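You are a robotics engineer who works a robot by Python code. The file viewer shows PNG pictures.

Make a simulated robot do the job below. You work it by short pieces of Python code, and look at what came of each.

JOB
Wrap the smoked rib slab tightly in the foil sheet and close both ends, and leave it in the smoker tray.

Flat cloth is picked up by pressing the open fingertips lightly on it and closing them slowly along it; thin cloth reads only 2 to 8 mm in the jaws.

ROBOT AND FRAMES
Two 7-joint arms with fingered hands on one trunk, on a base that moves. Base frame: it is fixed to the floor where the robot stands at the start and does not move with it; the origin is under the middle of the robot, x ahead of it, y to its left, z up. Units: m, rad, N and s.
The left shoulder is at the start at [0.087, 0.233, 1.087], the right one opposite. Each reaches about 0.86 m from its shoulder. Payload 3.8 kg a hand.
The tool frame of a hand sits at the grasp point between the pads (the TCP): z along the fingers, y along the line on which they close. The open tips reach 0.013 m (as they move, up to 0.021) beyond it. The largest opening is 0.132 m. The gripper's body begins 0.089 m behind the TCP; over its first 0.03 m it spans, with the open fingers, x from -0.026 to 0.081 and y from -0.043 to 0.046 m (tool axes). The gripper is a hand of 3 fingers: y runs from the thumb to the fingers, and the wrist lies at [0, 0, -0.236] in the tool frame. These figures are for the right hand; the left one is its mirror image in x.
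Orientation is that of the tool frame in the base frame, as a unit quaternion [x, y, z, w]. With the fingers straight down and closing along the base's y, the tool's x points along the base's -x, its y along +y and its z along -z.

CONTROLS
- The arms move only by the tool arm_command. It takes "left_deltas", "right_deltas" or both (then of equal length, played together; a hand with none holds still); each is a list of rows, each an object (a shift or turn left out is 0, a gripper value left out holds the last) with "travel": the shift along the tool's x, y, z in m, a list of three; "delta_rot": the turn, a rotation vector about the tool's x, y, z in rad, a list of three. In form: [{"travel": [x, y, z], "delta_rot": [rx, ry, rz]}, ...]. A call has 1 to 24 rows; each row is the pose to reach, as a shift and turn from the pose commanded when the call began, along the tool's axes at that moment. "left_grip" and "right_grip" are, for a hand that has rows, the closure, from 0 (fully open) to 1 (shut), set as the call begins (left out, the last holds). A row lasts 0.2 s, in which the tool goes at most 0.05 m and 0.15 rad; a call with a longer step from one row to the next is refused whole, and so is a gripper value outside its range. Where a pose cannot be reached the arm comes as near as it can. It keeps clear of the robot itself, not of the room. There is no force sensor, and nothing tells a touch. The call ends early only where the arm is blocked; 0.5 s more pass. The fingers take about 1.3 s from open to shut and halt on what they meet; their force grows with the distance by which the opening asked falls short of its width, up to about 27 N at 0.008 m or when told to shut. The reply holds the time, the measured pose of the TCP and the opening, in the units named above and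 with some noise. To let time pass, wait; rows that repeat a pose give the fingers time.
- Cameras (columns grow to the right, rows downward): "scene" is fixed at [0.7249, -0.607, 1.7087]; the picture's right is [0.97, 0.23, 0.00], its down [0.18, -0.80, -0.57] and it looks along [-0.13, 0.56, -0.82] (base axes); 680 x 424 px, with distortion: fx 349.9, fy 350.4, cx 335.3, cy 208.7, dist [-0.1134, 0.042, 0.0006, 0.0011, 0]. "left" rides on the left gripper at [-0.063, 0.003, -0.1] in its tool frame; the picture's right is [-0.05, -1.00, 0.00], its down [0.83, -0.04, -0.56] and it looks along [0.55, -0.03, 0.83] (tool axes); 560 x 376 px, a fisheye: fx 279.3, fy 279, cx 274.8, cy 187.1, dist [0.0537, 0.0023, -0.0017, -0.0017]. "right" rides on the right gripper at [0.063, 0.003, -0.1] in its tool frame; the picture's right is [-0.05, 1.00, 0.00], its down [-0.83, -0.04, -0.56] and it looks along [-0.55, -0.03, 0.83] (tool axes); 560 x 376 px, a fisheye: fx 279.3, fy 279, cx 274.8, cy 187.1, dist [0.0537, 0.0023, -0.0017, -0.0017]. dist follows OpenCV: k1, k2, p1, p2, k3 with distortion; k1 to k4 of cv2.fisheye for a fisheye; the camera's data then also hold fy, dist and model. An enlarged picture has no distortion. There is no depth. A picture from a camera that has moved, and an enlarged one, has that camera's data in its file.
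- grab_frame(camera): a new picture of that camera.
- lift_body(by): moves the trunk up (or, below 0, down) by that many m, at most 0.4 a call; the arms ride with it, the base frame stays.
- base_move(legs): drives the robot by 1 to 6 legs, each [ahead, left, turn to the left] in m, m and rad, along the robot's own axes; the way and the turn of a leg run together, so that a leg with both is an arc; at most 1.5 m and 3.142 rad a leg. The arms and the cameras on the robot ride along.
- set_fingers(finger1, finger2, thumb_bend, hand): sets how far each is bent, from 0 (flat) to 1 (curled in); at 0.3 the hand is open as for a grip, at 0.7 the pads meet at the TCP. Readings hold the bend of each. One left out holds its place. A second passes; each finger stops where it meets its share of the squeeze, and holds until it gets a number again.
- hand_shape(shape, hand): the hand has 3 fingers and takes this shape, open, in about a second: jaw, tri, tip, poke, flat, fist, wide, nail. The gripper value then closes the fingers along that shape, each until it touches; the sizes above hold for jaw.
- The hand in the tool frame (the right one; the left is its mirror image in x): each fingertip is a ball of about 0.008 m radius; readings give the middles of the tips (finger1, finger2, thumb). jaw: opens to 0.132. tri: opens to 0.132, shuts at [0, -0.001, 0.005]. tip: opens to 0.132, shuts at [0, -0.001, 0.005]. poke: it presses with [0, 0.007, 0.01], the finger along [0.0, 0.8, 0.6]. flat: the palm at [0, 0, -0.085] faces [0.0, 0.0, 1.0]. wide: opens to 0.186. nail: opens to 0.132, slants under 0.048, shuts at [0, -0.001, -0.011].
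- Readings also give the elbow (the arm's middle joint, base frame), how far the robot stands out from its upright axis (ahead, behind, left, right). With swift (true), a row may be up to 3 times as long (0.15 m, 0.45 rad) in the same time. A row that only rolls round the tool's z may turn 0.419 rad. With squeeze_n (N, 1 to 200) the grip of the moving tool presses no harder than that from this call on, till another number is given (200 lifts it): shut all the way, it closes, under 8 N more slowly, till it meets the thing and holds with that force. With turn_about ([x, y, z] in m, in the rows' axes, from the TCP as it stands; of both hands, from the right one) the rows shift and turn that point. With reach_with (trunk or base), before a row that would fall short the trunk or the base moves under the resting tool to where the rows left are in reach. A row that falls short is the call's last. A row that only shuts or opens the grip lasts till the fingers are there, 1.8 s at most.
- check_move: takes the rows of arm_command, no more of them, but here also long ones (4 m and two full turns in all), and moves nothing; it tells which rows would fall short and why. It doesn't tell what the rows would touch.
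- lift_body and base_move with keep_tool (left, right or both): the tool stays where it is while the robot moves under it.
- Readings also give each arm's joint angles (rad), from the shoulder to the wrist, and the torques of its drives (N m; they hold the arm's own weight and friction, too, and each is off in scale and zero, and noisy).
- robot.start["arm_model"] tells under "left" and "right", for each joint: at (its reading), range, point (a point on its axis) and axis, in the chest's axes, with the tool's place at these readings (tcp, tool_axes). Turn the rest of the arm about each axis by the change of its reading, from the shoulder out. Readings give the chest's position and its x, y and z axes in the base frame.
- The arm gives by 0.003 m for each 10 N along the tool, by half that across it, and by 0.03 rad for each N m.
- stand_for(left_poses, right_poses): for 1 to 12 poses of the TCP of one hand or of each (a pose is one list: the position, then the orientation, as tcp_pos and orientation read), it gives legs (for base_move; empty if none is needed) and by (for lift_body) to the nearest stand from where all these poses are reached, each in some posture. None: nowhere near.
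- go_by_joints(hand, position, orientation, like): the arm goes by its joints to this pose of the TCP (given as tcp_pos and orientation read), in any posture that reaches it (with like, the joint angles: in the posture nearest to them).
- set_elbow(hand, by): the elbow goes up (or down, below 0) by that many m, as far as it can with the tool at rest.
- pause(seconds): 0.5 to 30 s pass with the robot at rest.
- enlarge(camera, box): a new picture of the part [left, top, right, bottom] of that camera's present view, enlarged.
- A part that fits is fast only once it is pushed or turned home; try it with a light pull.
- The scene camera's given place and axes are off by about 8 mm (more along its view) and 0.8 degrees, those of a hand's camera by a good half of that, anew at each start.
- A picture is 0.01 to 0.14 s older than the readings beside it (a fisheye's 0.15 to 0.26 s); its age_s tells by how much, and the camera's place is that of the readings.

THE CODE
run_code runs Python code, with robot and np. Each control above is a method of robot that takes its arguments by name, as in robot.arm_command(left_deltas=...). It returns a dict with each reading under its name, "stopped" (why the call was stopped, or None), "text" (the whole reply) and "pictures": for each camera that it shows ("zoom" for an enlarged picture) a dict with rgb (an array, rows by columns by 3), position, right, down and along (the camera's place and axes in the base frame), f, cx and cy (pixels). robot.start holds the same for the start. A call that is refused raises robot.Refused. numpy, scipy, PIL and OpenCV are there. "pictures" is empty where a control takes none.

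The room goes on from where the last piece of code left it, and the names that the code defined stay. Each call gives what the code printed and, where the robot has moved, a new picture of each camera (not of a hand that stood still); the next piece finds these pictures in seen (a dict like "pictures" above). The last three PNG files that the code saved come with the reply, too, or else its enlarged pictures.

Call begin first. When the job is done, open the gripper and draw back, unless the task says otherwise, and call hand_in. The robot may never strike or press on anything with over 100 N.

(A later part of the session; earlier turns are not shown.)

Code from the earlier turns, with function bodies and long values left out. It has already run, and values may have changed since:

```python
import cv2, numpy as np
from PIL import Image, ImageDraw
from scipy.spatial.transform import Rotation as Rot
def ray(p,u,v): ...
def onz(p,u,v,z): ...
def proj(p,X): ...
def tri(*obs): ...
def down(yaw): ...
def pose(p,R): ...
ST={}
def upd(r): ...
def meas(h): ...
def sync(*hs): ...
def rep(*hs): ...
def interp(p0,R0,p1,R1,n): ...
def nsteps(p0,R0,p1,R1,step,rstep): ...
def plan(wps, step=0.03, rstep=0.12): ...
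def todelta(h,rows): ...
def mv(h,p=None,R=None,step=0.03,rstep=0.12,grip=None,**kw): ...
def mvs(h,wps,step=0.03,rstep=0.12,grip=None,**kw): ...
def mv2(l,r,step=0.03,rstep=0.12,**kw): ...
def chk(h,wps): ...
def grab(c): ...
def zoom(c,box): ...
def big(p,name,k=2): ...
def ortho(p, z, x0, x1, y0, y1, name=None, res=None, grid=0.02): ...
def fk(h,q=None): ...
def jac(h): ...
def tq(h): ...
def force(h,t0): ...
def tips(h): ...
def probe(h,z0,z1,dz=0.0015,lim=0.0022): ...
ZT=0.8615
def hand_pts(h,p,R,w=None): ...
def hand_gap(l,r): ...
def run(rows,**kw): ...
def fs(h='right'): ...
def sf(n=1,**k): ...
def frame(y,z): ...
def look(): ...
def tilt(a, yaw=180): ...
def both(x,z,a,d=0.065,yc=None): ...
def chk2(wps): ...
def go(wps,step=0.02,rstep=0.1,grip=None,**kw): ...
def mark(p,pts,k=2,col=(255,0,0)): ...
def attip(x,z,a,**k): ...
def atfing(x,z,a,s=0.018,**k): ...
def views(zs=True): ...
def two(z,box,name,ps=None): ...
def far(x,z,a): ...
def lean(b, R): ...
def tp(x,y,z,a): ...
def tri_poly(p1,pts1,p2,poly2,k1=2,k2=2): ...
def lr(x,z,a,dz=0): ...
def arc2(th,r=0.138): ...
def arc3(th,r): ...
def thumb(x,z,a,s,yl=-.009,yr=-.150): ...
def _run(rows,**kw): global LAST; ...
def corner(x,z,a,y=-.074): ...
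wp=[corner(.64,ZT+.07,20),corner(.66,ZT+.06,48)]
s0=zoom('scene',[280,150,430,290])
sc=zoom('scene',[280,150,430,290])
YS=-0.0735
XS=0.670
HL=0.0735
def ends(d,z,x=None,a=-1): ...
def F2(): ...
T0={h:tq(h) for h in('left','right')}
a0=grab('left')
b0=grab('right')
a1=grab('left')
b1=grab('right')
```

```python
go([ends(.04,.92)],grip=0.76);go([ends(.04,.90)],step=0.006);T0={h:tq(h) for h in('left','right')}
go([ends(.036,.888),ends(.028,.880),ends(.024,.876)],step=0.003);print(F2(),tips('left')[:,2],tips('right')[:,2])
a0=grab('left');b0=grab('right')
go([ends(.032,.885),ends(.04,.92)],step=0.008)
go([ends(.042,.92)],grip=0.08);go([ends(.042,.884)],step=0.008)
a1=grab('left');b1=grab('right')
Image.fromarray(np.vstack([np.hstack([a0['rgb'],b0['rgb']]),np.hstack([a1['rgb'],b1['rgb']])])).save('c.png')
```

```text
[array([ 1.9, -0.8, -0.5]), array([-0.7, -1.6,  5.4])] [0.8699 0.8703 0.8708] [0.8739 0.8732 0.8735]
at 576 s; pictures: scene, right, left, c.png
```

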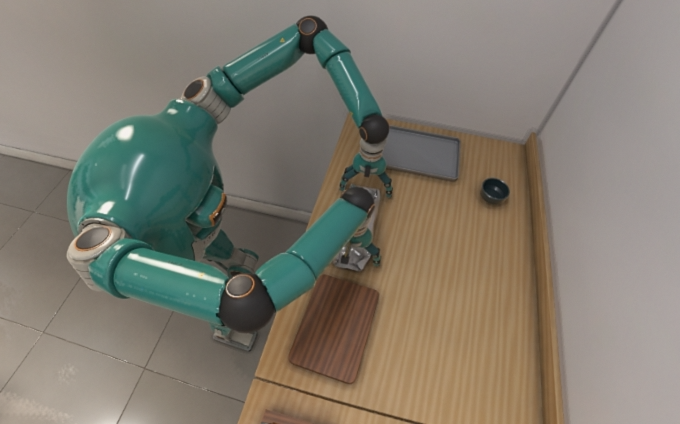

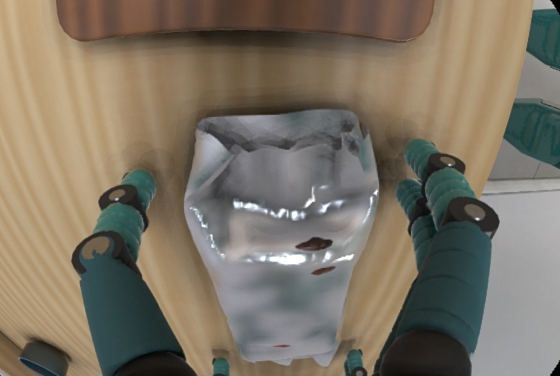

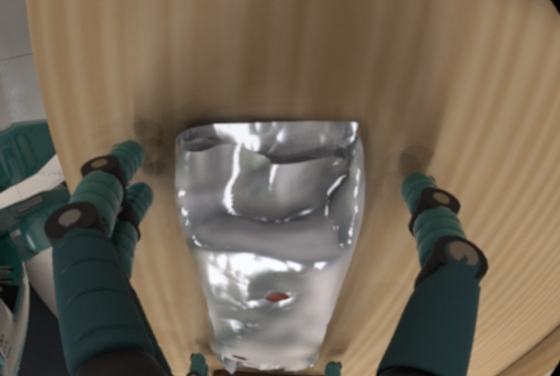

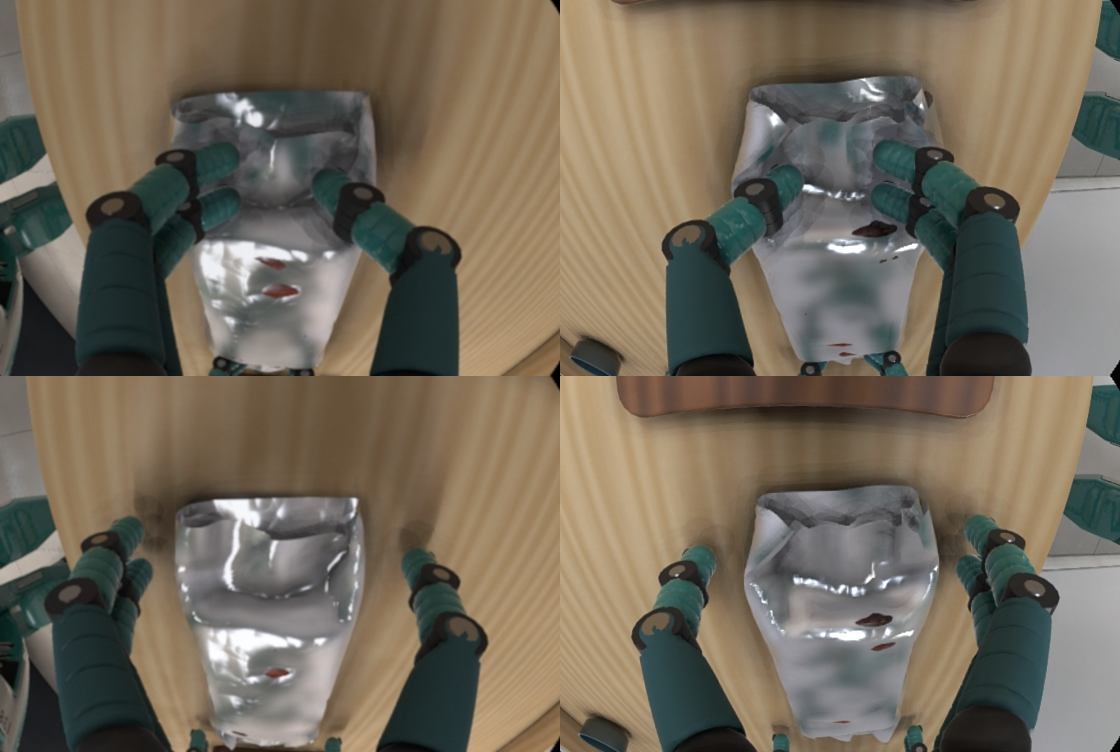

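```python
go([ends(.044,.885)],grip=0.3,squeeze_n=10);go([ends(.044,.885)])
go([ends(.044,.884)],grip=0.45);go([ends(.044,.884)])
a0=grab('left');b0=grab('right')
go([ends(.044,.882)],grip=0.6);go([ends(.044,.882)]);T0={h:tq(h) for h in('left','right')}
go([ends(.044,.876)],step=0.002);print(F2(),tips('left')[:,2],tips('right')[:,2],ST['left_grip_width'],ST['right_grip_width'])
a1=grab('left');b1=grab('right')
go([ends(.046,.92)],step=0.01)
go([ends(.085,.95)],grip=0.1)
a,b=views()
Image.fromarray(np.vstack([np.hstack([a0['rgb'],b0['rgb']]),np.hstack([a1['rgb'],b1['rgb']])])).save('c.png')
```

```text
[array([ 0.4, -0.4,  1.1]), array([-0.1,  0.5,  3. ])] [0.8723 0.8728 0.8721] [0.8704 0.8706 0.8704] 0.053 0.0529
at 584 s; pictures: scene, right, left, a.png, b.png, c.png
```

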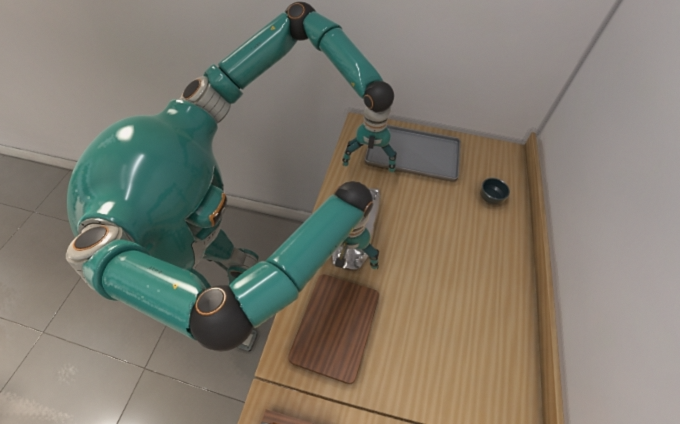

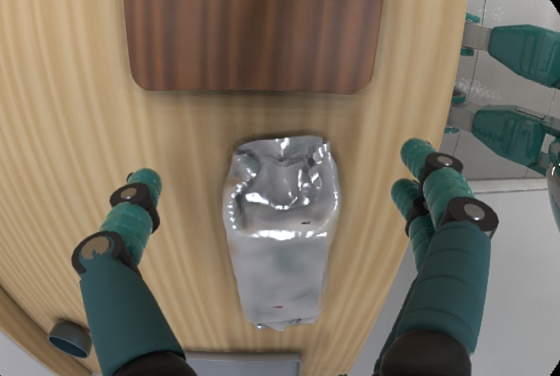

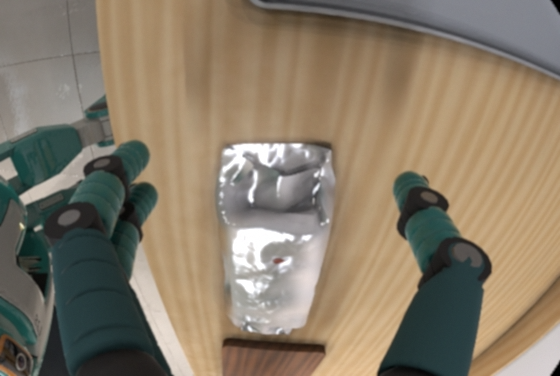

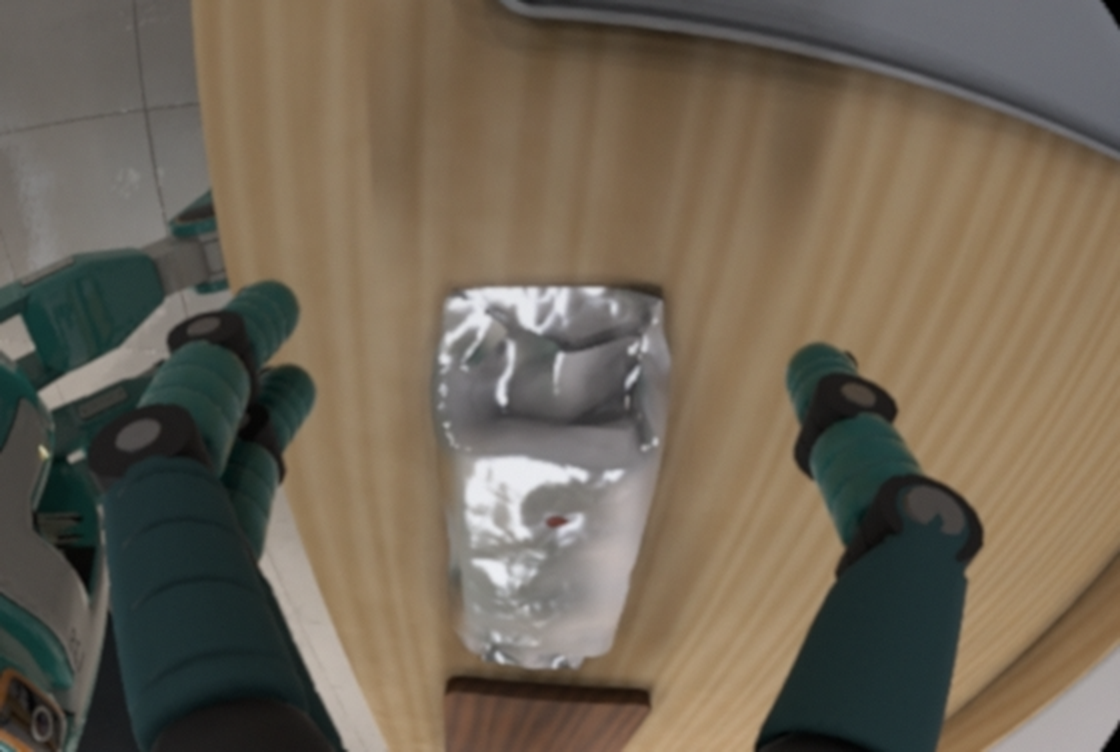

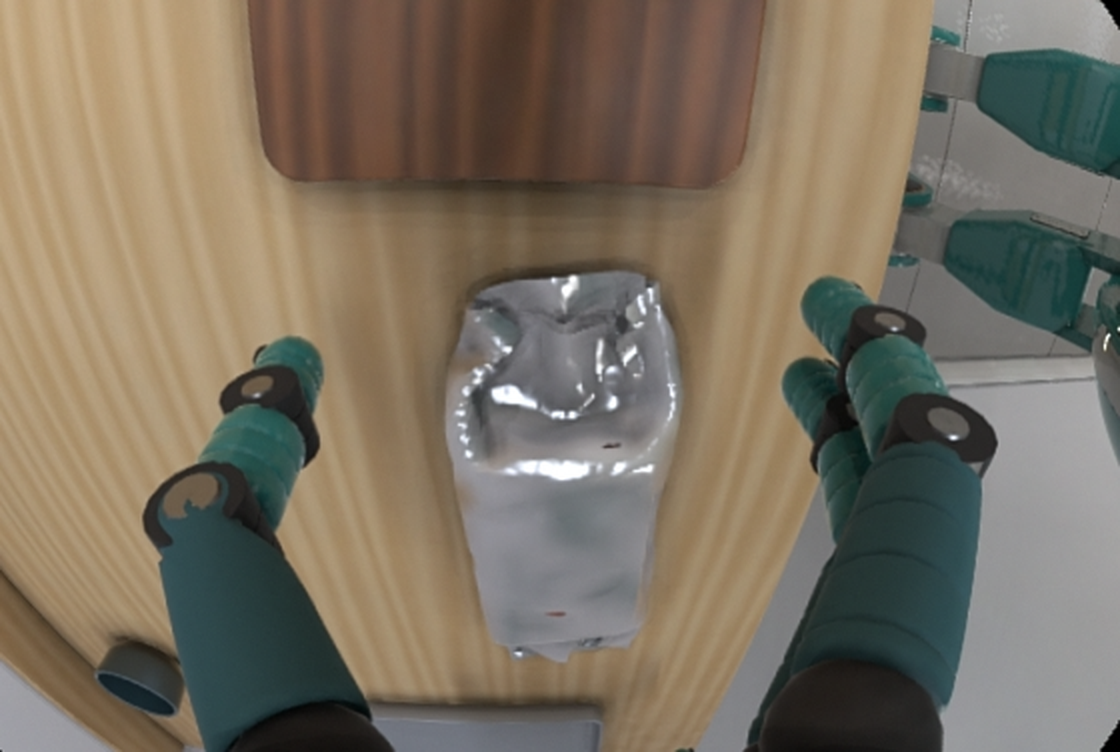

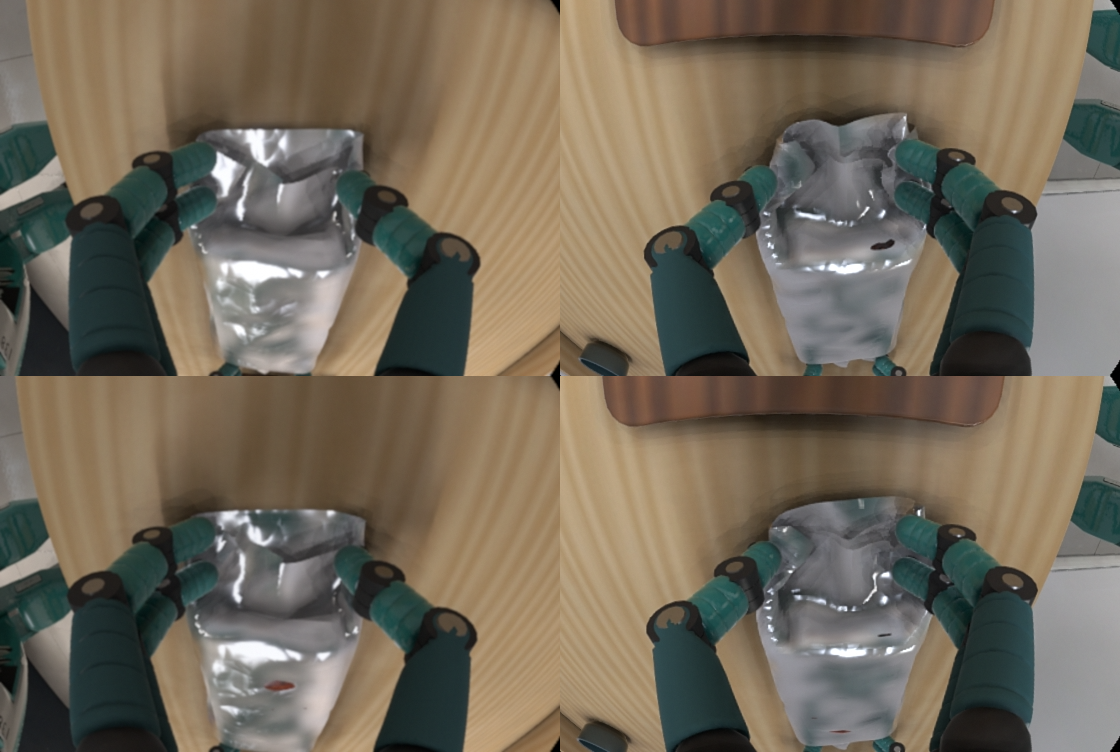

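```python
two(.885,(.57,.77,-.25,.11),'o2.png')
go([{'left':([.67,.02,.97],down(180)),'right':([.60,-.30,1.0],down(180))}],left_grip=0.27,right_grip=0.75)
mv('left',[.670,-.0735,.95]);mv('left');rep('left')
mv('left',[.670,-.0735,.905],step=0.012)
mv('left',[.670,-.0735,.880],step=0.005)
mv('left',grip=1.0,squeeze_n=18);mv('left');mv('left');fs('left');print(tips('left'))
a,b=views()
```

```text
left p [ 0.6685 -0.073   0.9492] y [-1.    -0.     0.004] z [-0.004  0.001 -1.   ] w 0.095 elb [0.4908 0.1485 1.277 ] q [ 2.435  0.946 -1.974  1.66  -1.049  1.211  0.988]
t 587.5 stop None base [0.1516, -0.1902, 0.008] out [0.596, 0.28, 0.413, 0.453] trunk [-0.406, 0.076]
[0.47, 0.47, 0.46] [[-0.0123, 0.0461, 0.0051], [0.0123, 0.0469, 0.0052], [-0.0007, -0.0514, 0.0039]] 0.0781 jaw None
[[ 0.6222 -0.0622  0.8758]
 [ 0.6214 -0.0868  0.8756]
 [ 0.7197 -0.0738  0.8768]]
at 593 s; pictures: scene, right, left, o2.png, a.png, b.png
```

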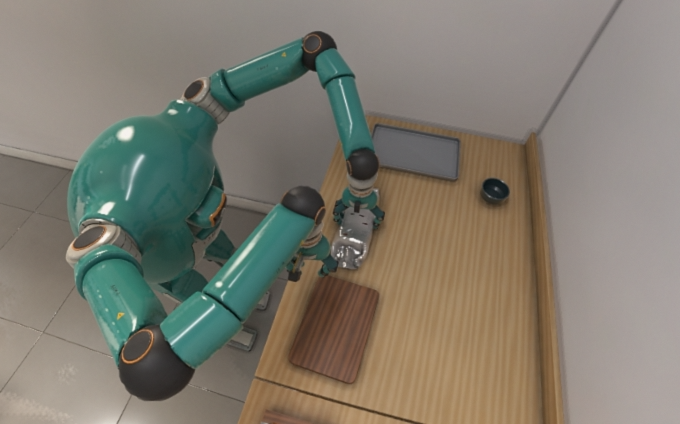

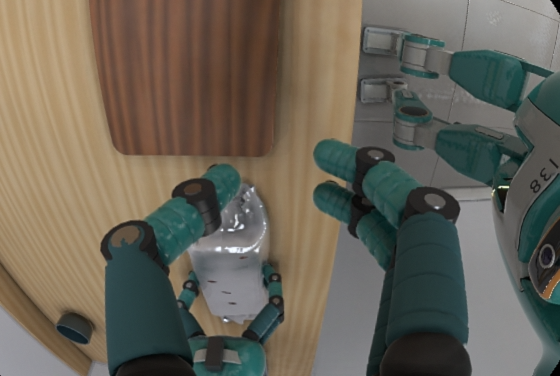

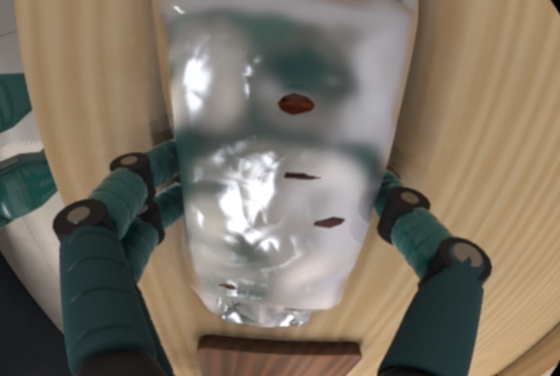

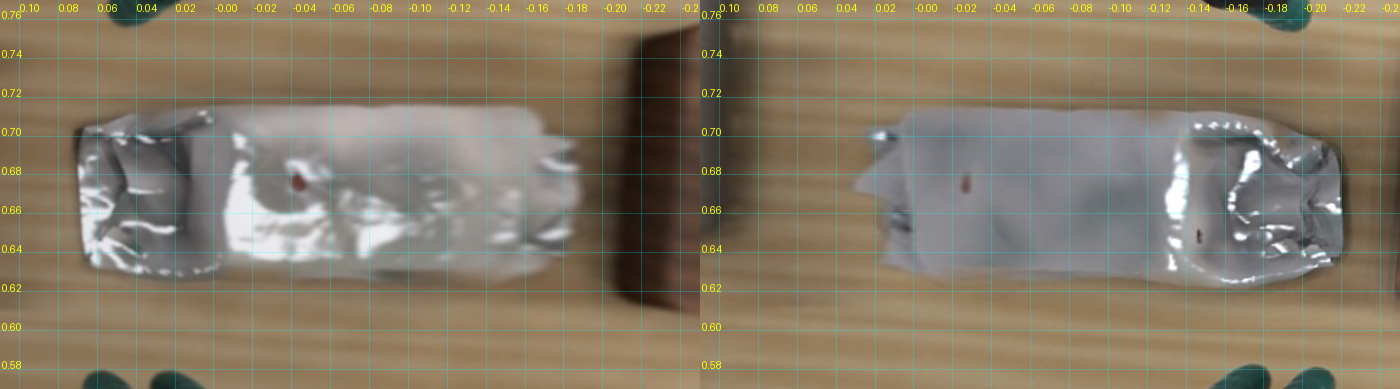

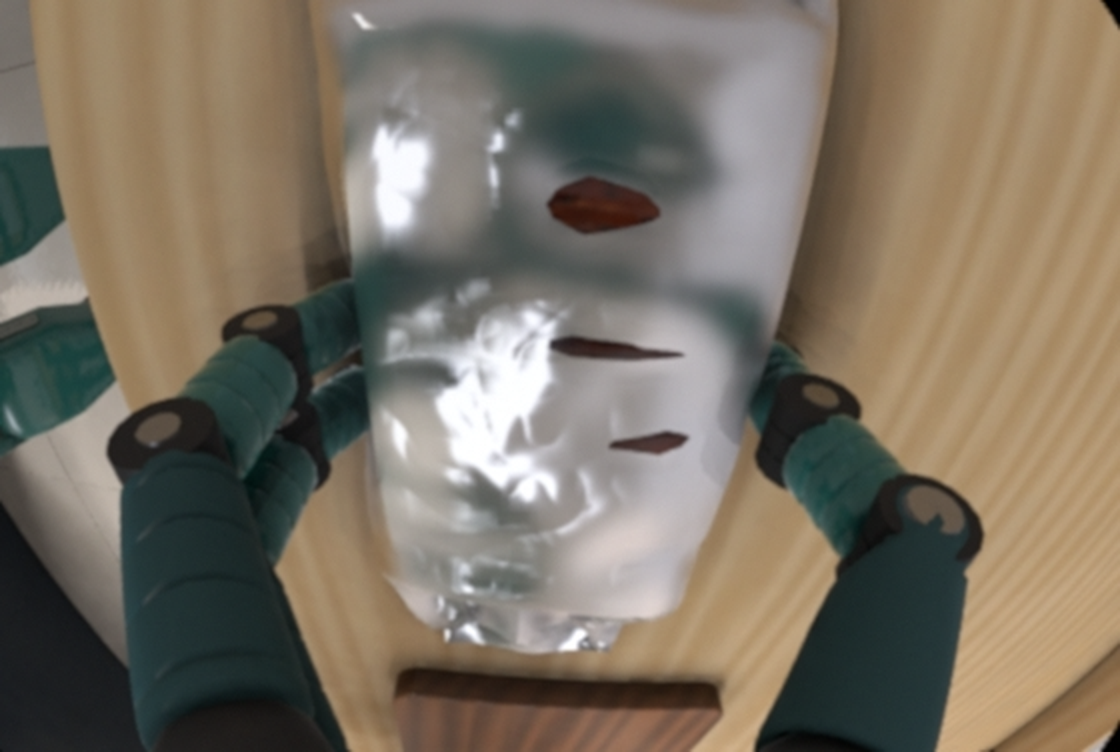

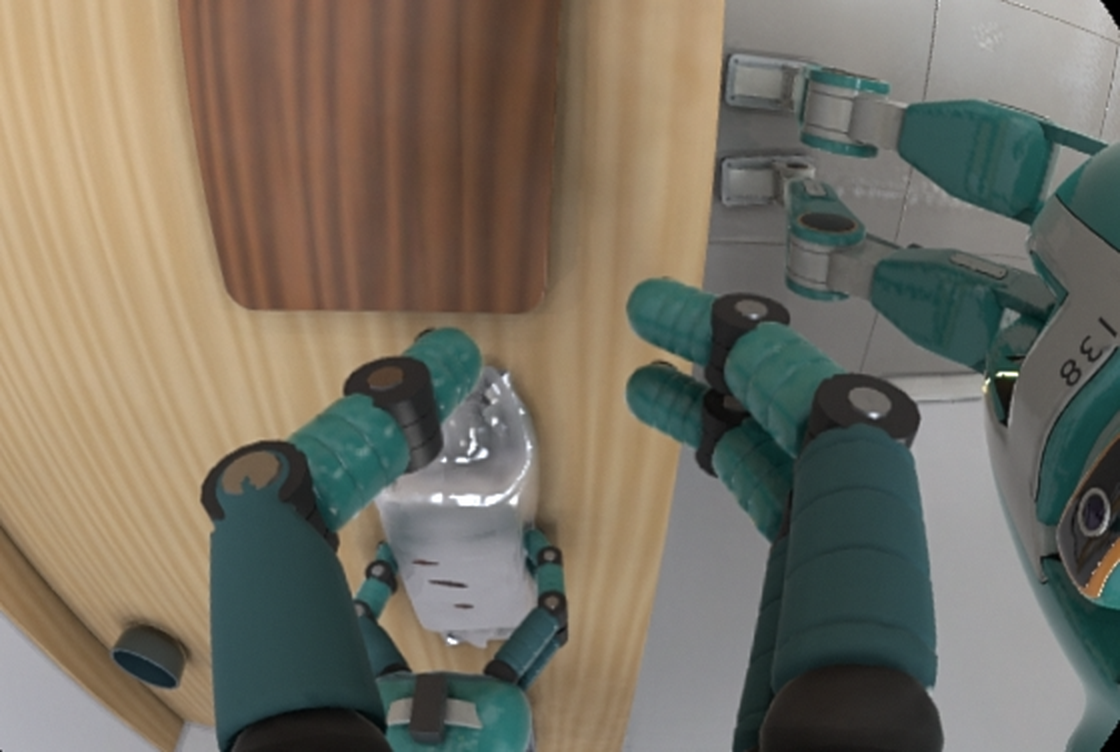

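```python
mv('right',[.56,-.33,1.0],down(135))
mv('left',[.670,-.0735,.887],step=0.004)
mv('left',[.670,-.065,.887],down(90),rstep=0.08)
mv('left',[.607,-.075,.887],step=0.008)
mv('left',[.607,-.075,.880],step=0.003);fs('left');rep()
upd(robot.base_move(legs=[[-0.13,0.0,0]],keep_tool='left'));sync();rep()
upd(robot.lift_body(by=0.03,keep_tool='both'));sync();rep()
mv('left',[.607,-.075,.880],down(90),step=0.003)
def tl(a,yaw=90): return tilt(a,yaw)
def wp_(x,z,a,y=-.075,yaw=90,roll=0):
    R=tilt(a,yaw)*Rot.from_rotvec([0,0,np.radians(roll)]);return (np.array([x,y,z])-R.apply([0,0,.005]),R)
chk('right',[wp_(.42,.90,40,-.15),wp_(.43,.825,45),wp_(.478,.825,45),wp_(.478,.87,45),wp_(.51,.89,45),wp_(.56,.915,45)])
a,b=views()
```

```text
[0.47, 0.46, 0.46] [[-0.0118, 0.0479, 0.0055], [0.0123, 0.0469, 0.0052], [-0.0007, -0.0514, 0.0039]] 0.078 jaw None
left p [ 0.6073 -0.0763  0.8799] y [0.004 1.    0.004] z [-0.002  0.004 -1.   ] w 0.078 elb [0.4985 0.1777 1.2289] q [ 2.204  1.004 -1.826  1.936 -1.335  1.159 -0.297]
right p [ 0.5602 -0.3277  0.9999] y [-0.709  0.705 -0.002] z [ 0.001 -0.002 -1.   ] w 0.0328 elb [ 0.4576 -0.6081  1.2566] q [ 2.278  1.218 -1.534  2.089  1.97  -1.463 -1.038]
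t 606.0 stop None base [0.1516, -0.1902, 0.008] out [0.544, 0.28, 0.44, 0.487] trunk [-0.411, 0.07]
left p [ 0.6081 -0.077   0.8809] y [0.006 1.    0.004] z [-0.002  0.004 -1.   ] w 0.0782 elb [0.4048 0.1257 1.1957] q [ 2.124  0.81  -1.775  1.33  -1.218  1.279 -0.702]
right p [ 0.4318 -0.3304  1.0015] y [-0.707  0.707 -0.002] z [-0.002 -0.005 -1.   ] w 0.0328 elb [ 0.3304 -0.6117  1.2548] q [ 2.288  1.222 -1.527  2.091  1.977 -1.471 -1.035]
t 609.1 stop None base [0.0229, -0.1921, 0.003] out [0.674, 0.28, 0.394, 0.487] trunk [-0.408, 0.073]
left p [ 0.6081 -0.0771  0.8805] y [0.006 1.    0.004] z [-0.002  0.004 -1.   ] w 0.0782 elb [0.395  0.1107 1.2072] q [ 1.99   0.726 -1.798  1.234 -1.215  1.229 -0.752]
right p [ 0.4308 -0.3287  0.9999] y [-0.707  0.707 -0.002] z [-0.002 -0.005 -1.   ] w 0.0328 elb [ 0.3247 -0.6021  1.282 ] q [ 2.168  1.171 -1.595  2.068  1.916 -1.388 -1.059]
t 610.3 stop None base [0.0229, -0.1921, 0.003] out [0.674, 0.28, 0.381, 0.484] trunk [-0.438, 0.043]
every row is in reach
right fingertips at the last pose, as now bent (base frame): [[0.551, -0.051, 0.908], [0.568, -0.051, 0.925], [0.559, -0.101, 0.917]]
at 612 s; pictures: scene, right, left, a.png, b.png
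```

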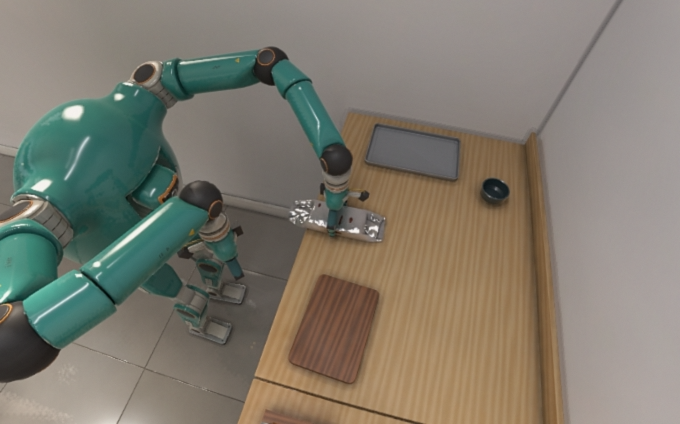

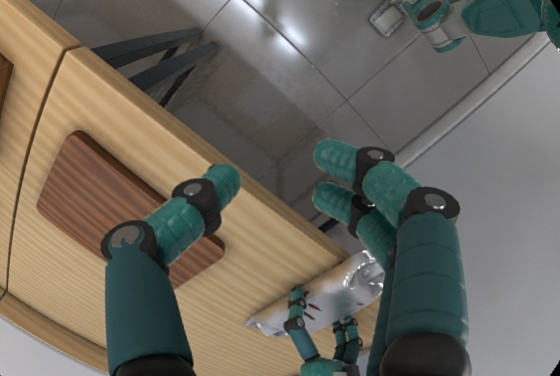

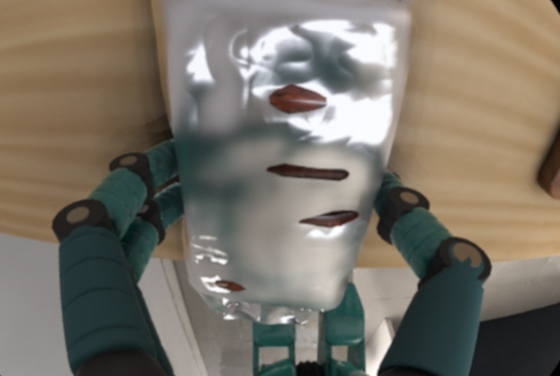

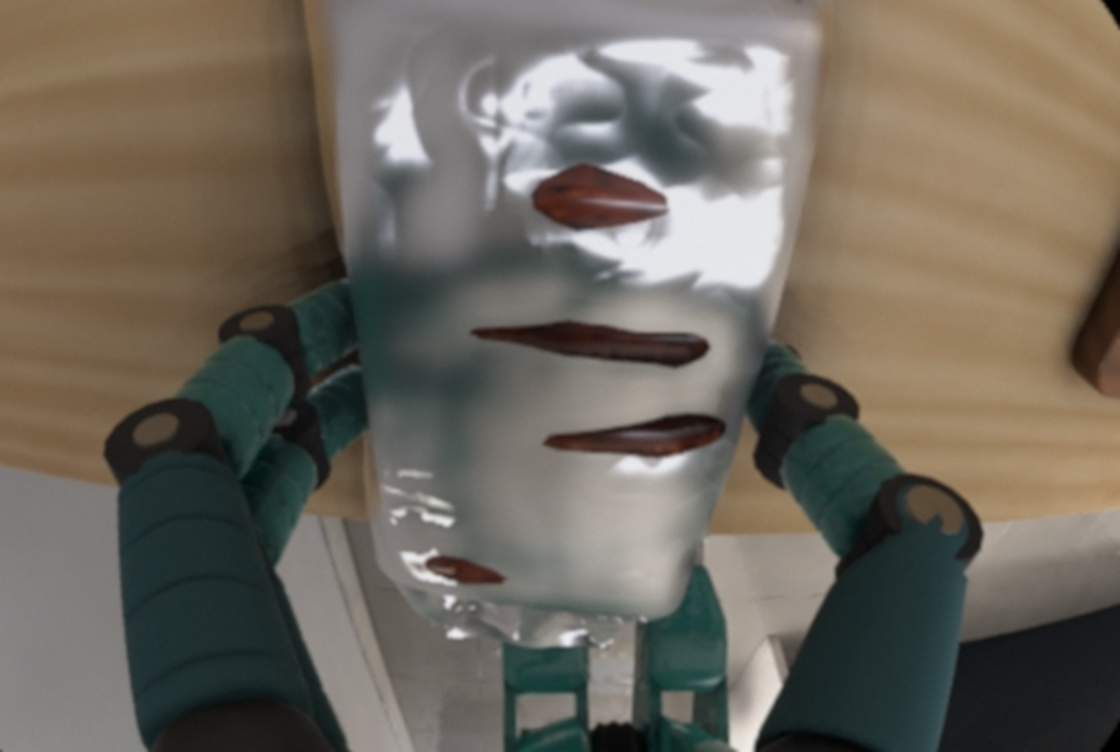

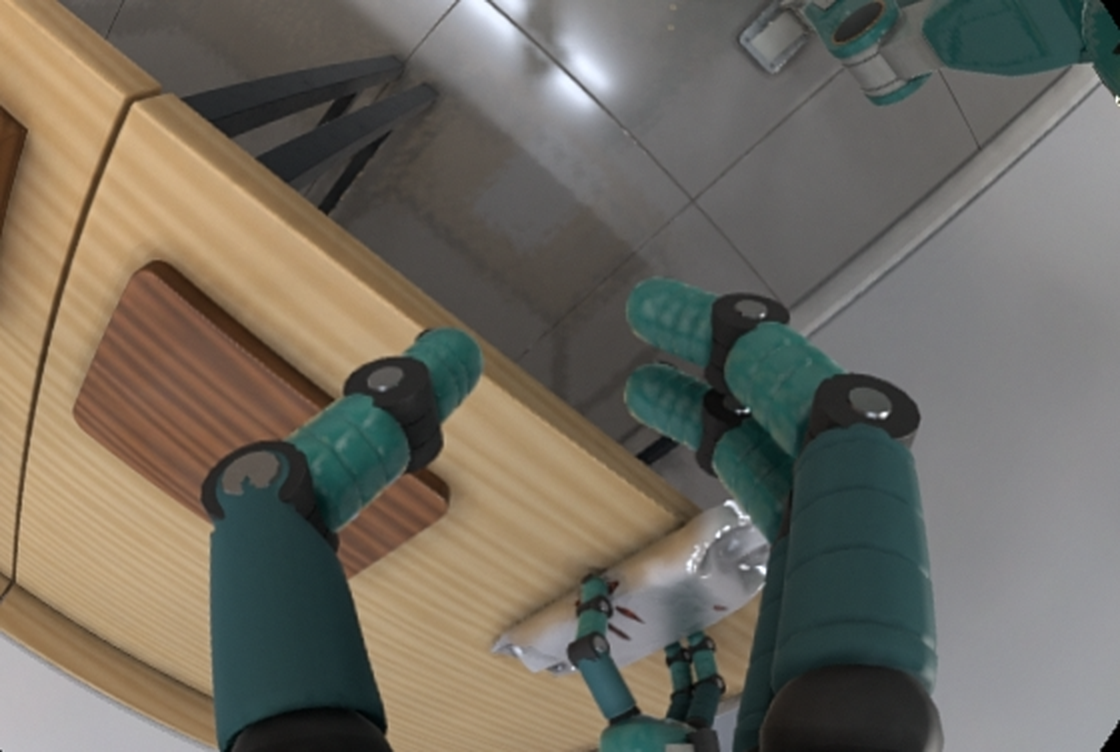

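```python
upd(robot.pause(seconds=0.5));rep();fs('left');fs('right')
mvs('right',[wp_(.41,.93,25,-.20),wp_(.415,.86,45,-.10),wp_(.425,.825,45,-.078)],step=0.02);rep('right')
a,b=views();sc=zoom('scene',[250,150,400,280]);big(sc,'c.png',1)
```

```text
left p [ 0.6072 -0.076   0.8802] y [ 0.     1.    -0.002] z [ 0.002 -0.002 -1.   ] w 0.0782 elb [0.3995 0.1114 1.209 ] q [ 1.99   0.737 -1.798  1.248 -1.216  1.222 -0.744]
right p [ 0.4312 -0.3288  1.    ] y [-0.707  0.707 -0.002] z [-0.002 -0.005 -1.   ] w 0.0328 elb [ 0.3229 -0.6034  1.2824] q [ 2.169  1.173 -1.593  2.07   1.918 -1.388 -1.059]
t 613.5 stop None base [0.0229, -0.1921, 0.003] out [0.672, 0.28, 0.384, 0.484] trunk [-0.438, 0.043]
[0.47, 0.46, 0.46] [[-0.0118, 0.0479, 0.0055], [0.0123, 0.0469, 0.0052], [-0.0007, -0.0514, 0.0039]] 0.0782 jaw None
[0.6, 0.6, 0.6] [[0.0113, 0.0238, 0.0048], [-0.0124, 0.0247, 0.0049], [0.0, -0.0261, 0.0036]] 0.0328 jaw None
right p [ 0.423  -0.0777  0.8313] y [0.001 1.    0.003] z [ 0.707  0.001 -0.707] w 0.0328 elb [ 0.3745 -0.2848  1.1779] q [ 2.075  0.065 -1.885  1.854  0.892 -1.491  0.88 ]
t 617.6 stop None base [0.0229, -0.1921, 0.003] out [0.672, 0.28, 0.383, 0.316] trunk [-0.438, 0.043]
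at 618 s; pictures: scene, right, a.png, b.png, c.png
```

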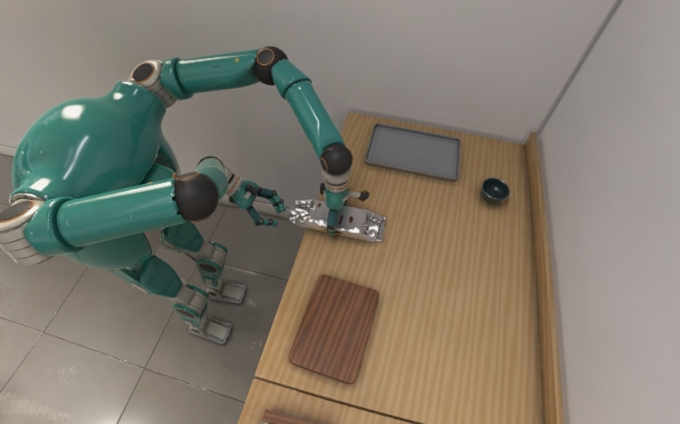

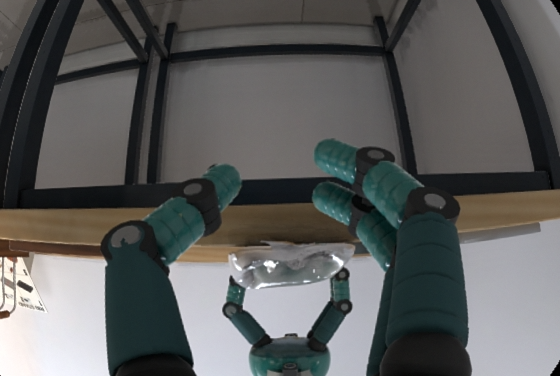

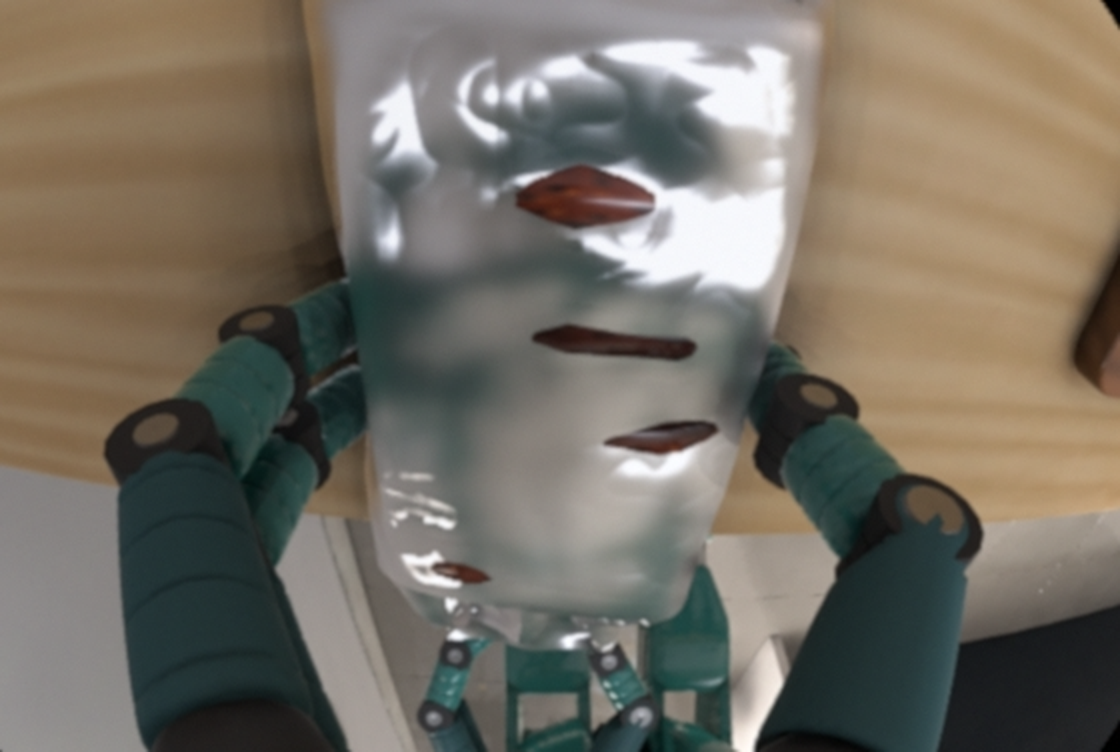

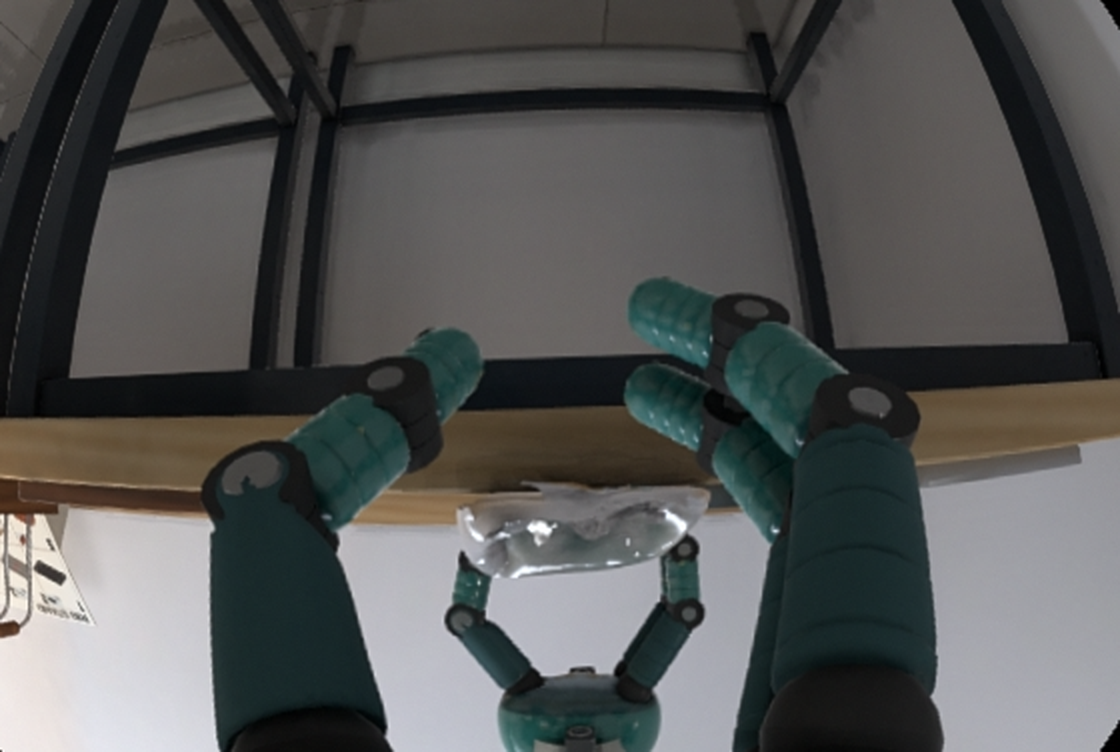

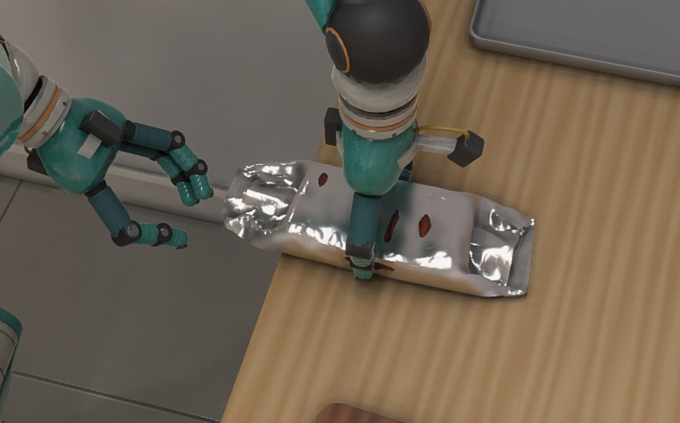

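```python
mv('left',grip=1.0,squeeze_n=9)
def wq(x,z,a=45,roll=-13): return wp_(x,z,a,y=-.074,roll=roll)
mvs('right',[wq(.45,.815),wq(.477,.818)],step=0.012);T0={h:tq(h) for h in('left','right')}
mvs('right',[wq(.477,.860),wq(.484,.880)],step=0.005);print(F2())
s0=zoom('scene',[270,170,390,270]);b0=grab('right')
mvs('right',[wq(.497,.893),wq(.508,.895)],step=0.004);print(F2(),tips('right'))
a,b=views();sc=zoom('scene',[270,170,390,270]);Image.fromarray(np.vstack([s0['rgb'],sc['rgb']])).save('c.png')
```

```text
[array([ 2. , -1.2, -1.7]), array([ 0.3,  1.7, -4. ])]
[array([ 1. , -0.3, -0.5]), array([-1.1, -0.1, -0.6])] [[ 0.4957 -0.0545  0.8855]
 [ 0.5119 -0.0498  0.9009]
 [ 0.5106 -0.1006  0.902 ]]
at 628 s; pictures: scene, right, a.png, b.png, c.png
```

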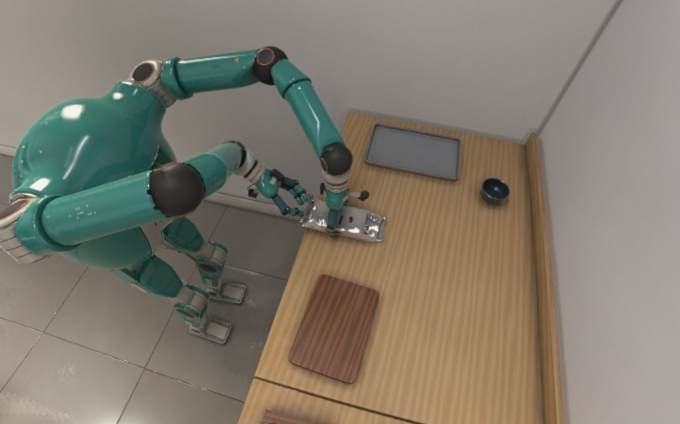

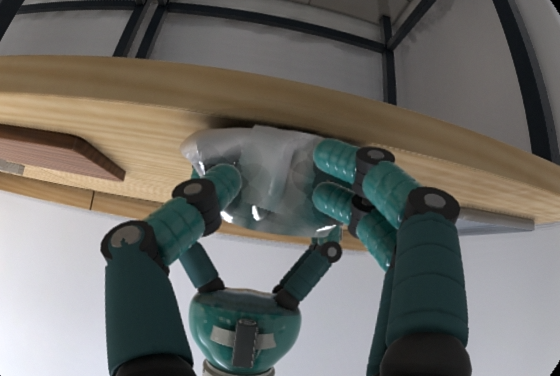

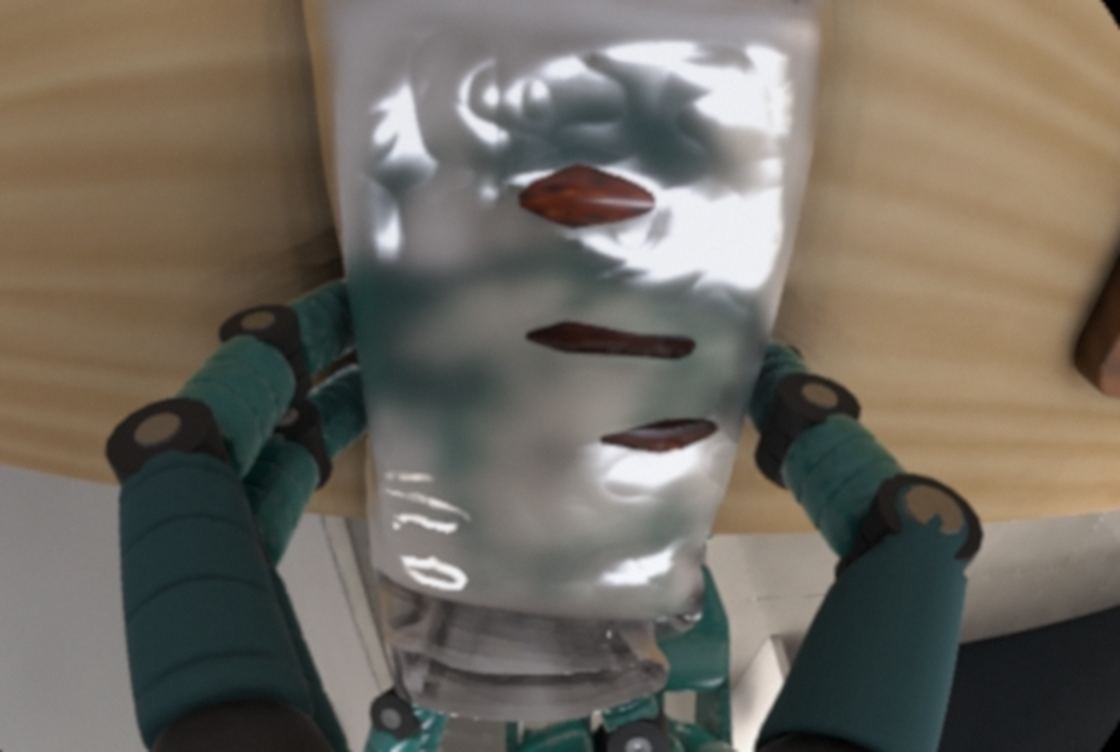

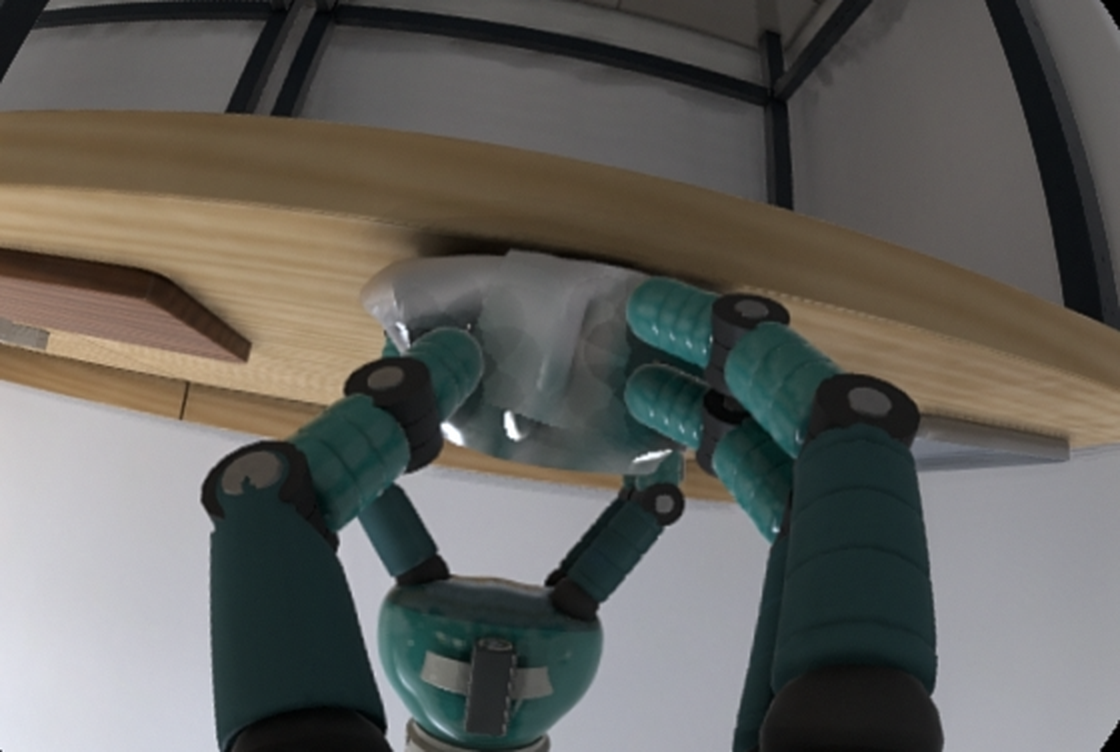

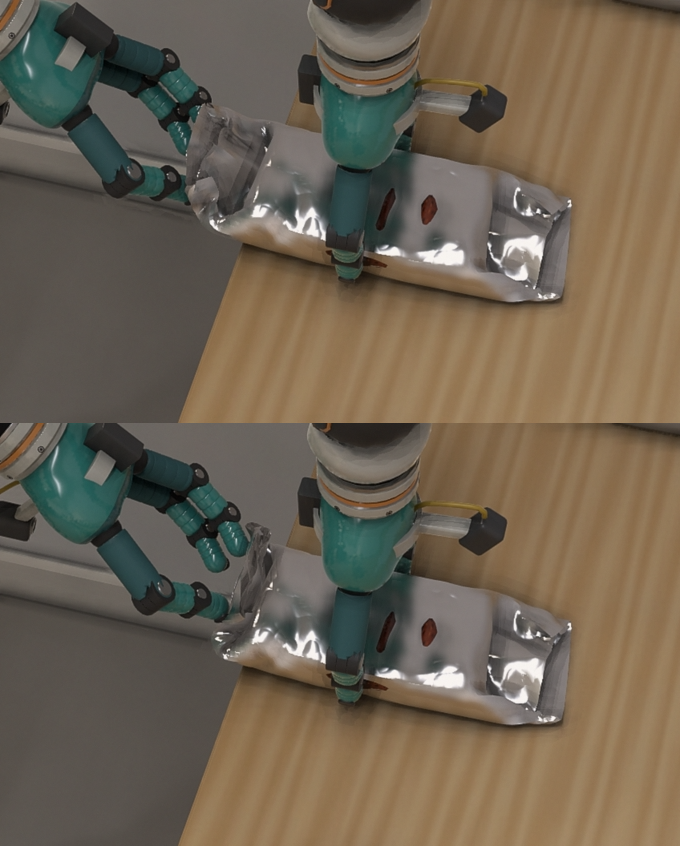

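```python
mvs('right',[wq(.495,.885),wq(.492,.866)],step=0.006);T0={h:tq(h) for h in('left','right')}
for x in (.505,.511,.515,.518):
    mv('right',*wq(x,.867),step=0.003);print(x,F2(),tips('right')[:,0])
    if force('right',T0['right'])[0]<-4: break
xw=x
s0=zoom('scene',[270,170,390,270]);b0=grab('right')
mv('right',*wq(xw,.888),step=0.003);print(F2(),tips('right'))
a,b=views();sc=zoom('scene',[270,170,390,270]);Image.fromarray(np.vstack([s0['rgb'],sc['rgb']])).save('c.png')
```

```text
0.505 [array([ 0.4,  0.2, -0.1]), array([-2. , -1.3,  1.7])] [0.4943 0.5107 0.5091]
0.511 [array([ 0.8,  0.3, -0.1]), array([-1. , -2.6,  1. ])] [0.5003 0.5167 0.5152]
0.515 [array([ 1.2,  0.3, -0.2]), array([-2.7, -1.9,  2.2])] [0.5021 0.5185 0.517 ]
0.518 [array([0.7, 0.4, 0.9]), array([-2.5, -1.1,  0.7])] [0.506  0.5233 0.5218]
[array([1. , 0.3, 0.3]), array([-1.5, -1.4, -0.1])] [[ 0.5068 -0.0528  0.8793]
 [ 0.5229 -0.0473  0.8943]
 [ 0.5226 -0.0991  0.8948]]
at 642 s; pictures: scene, right, a.png, b.png, c.png
```

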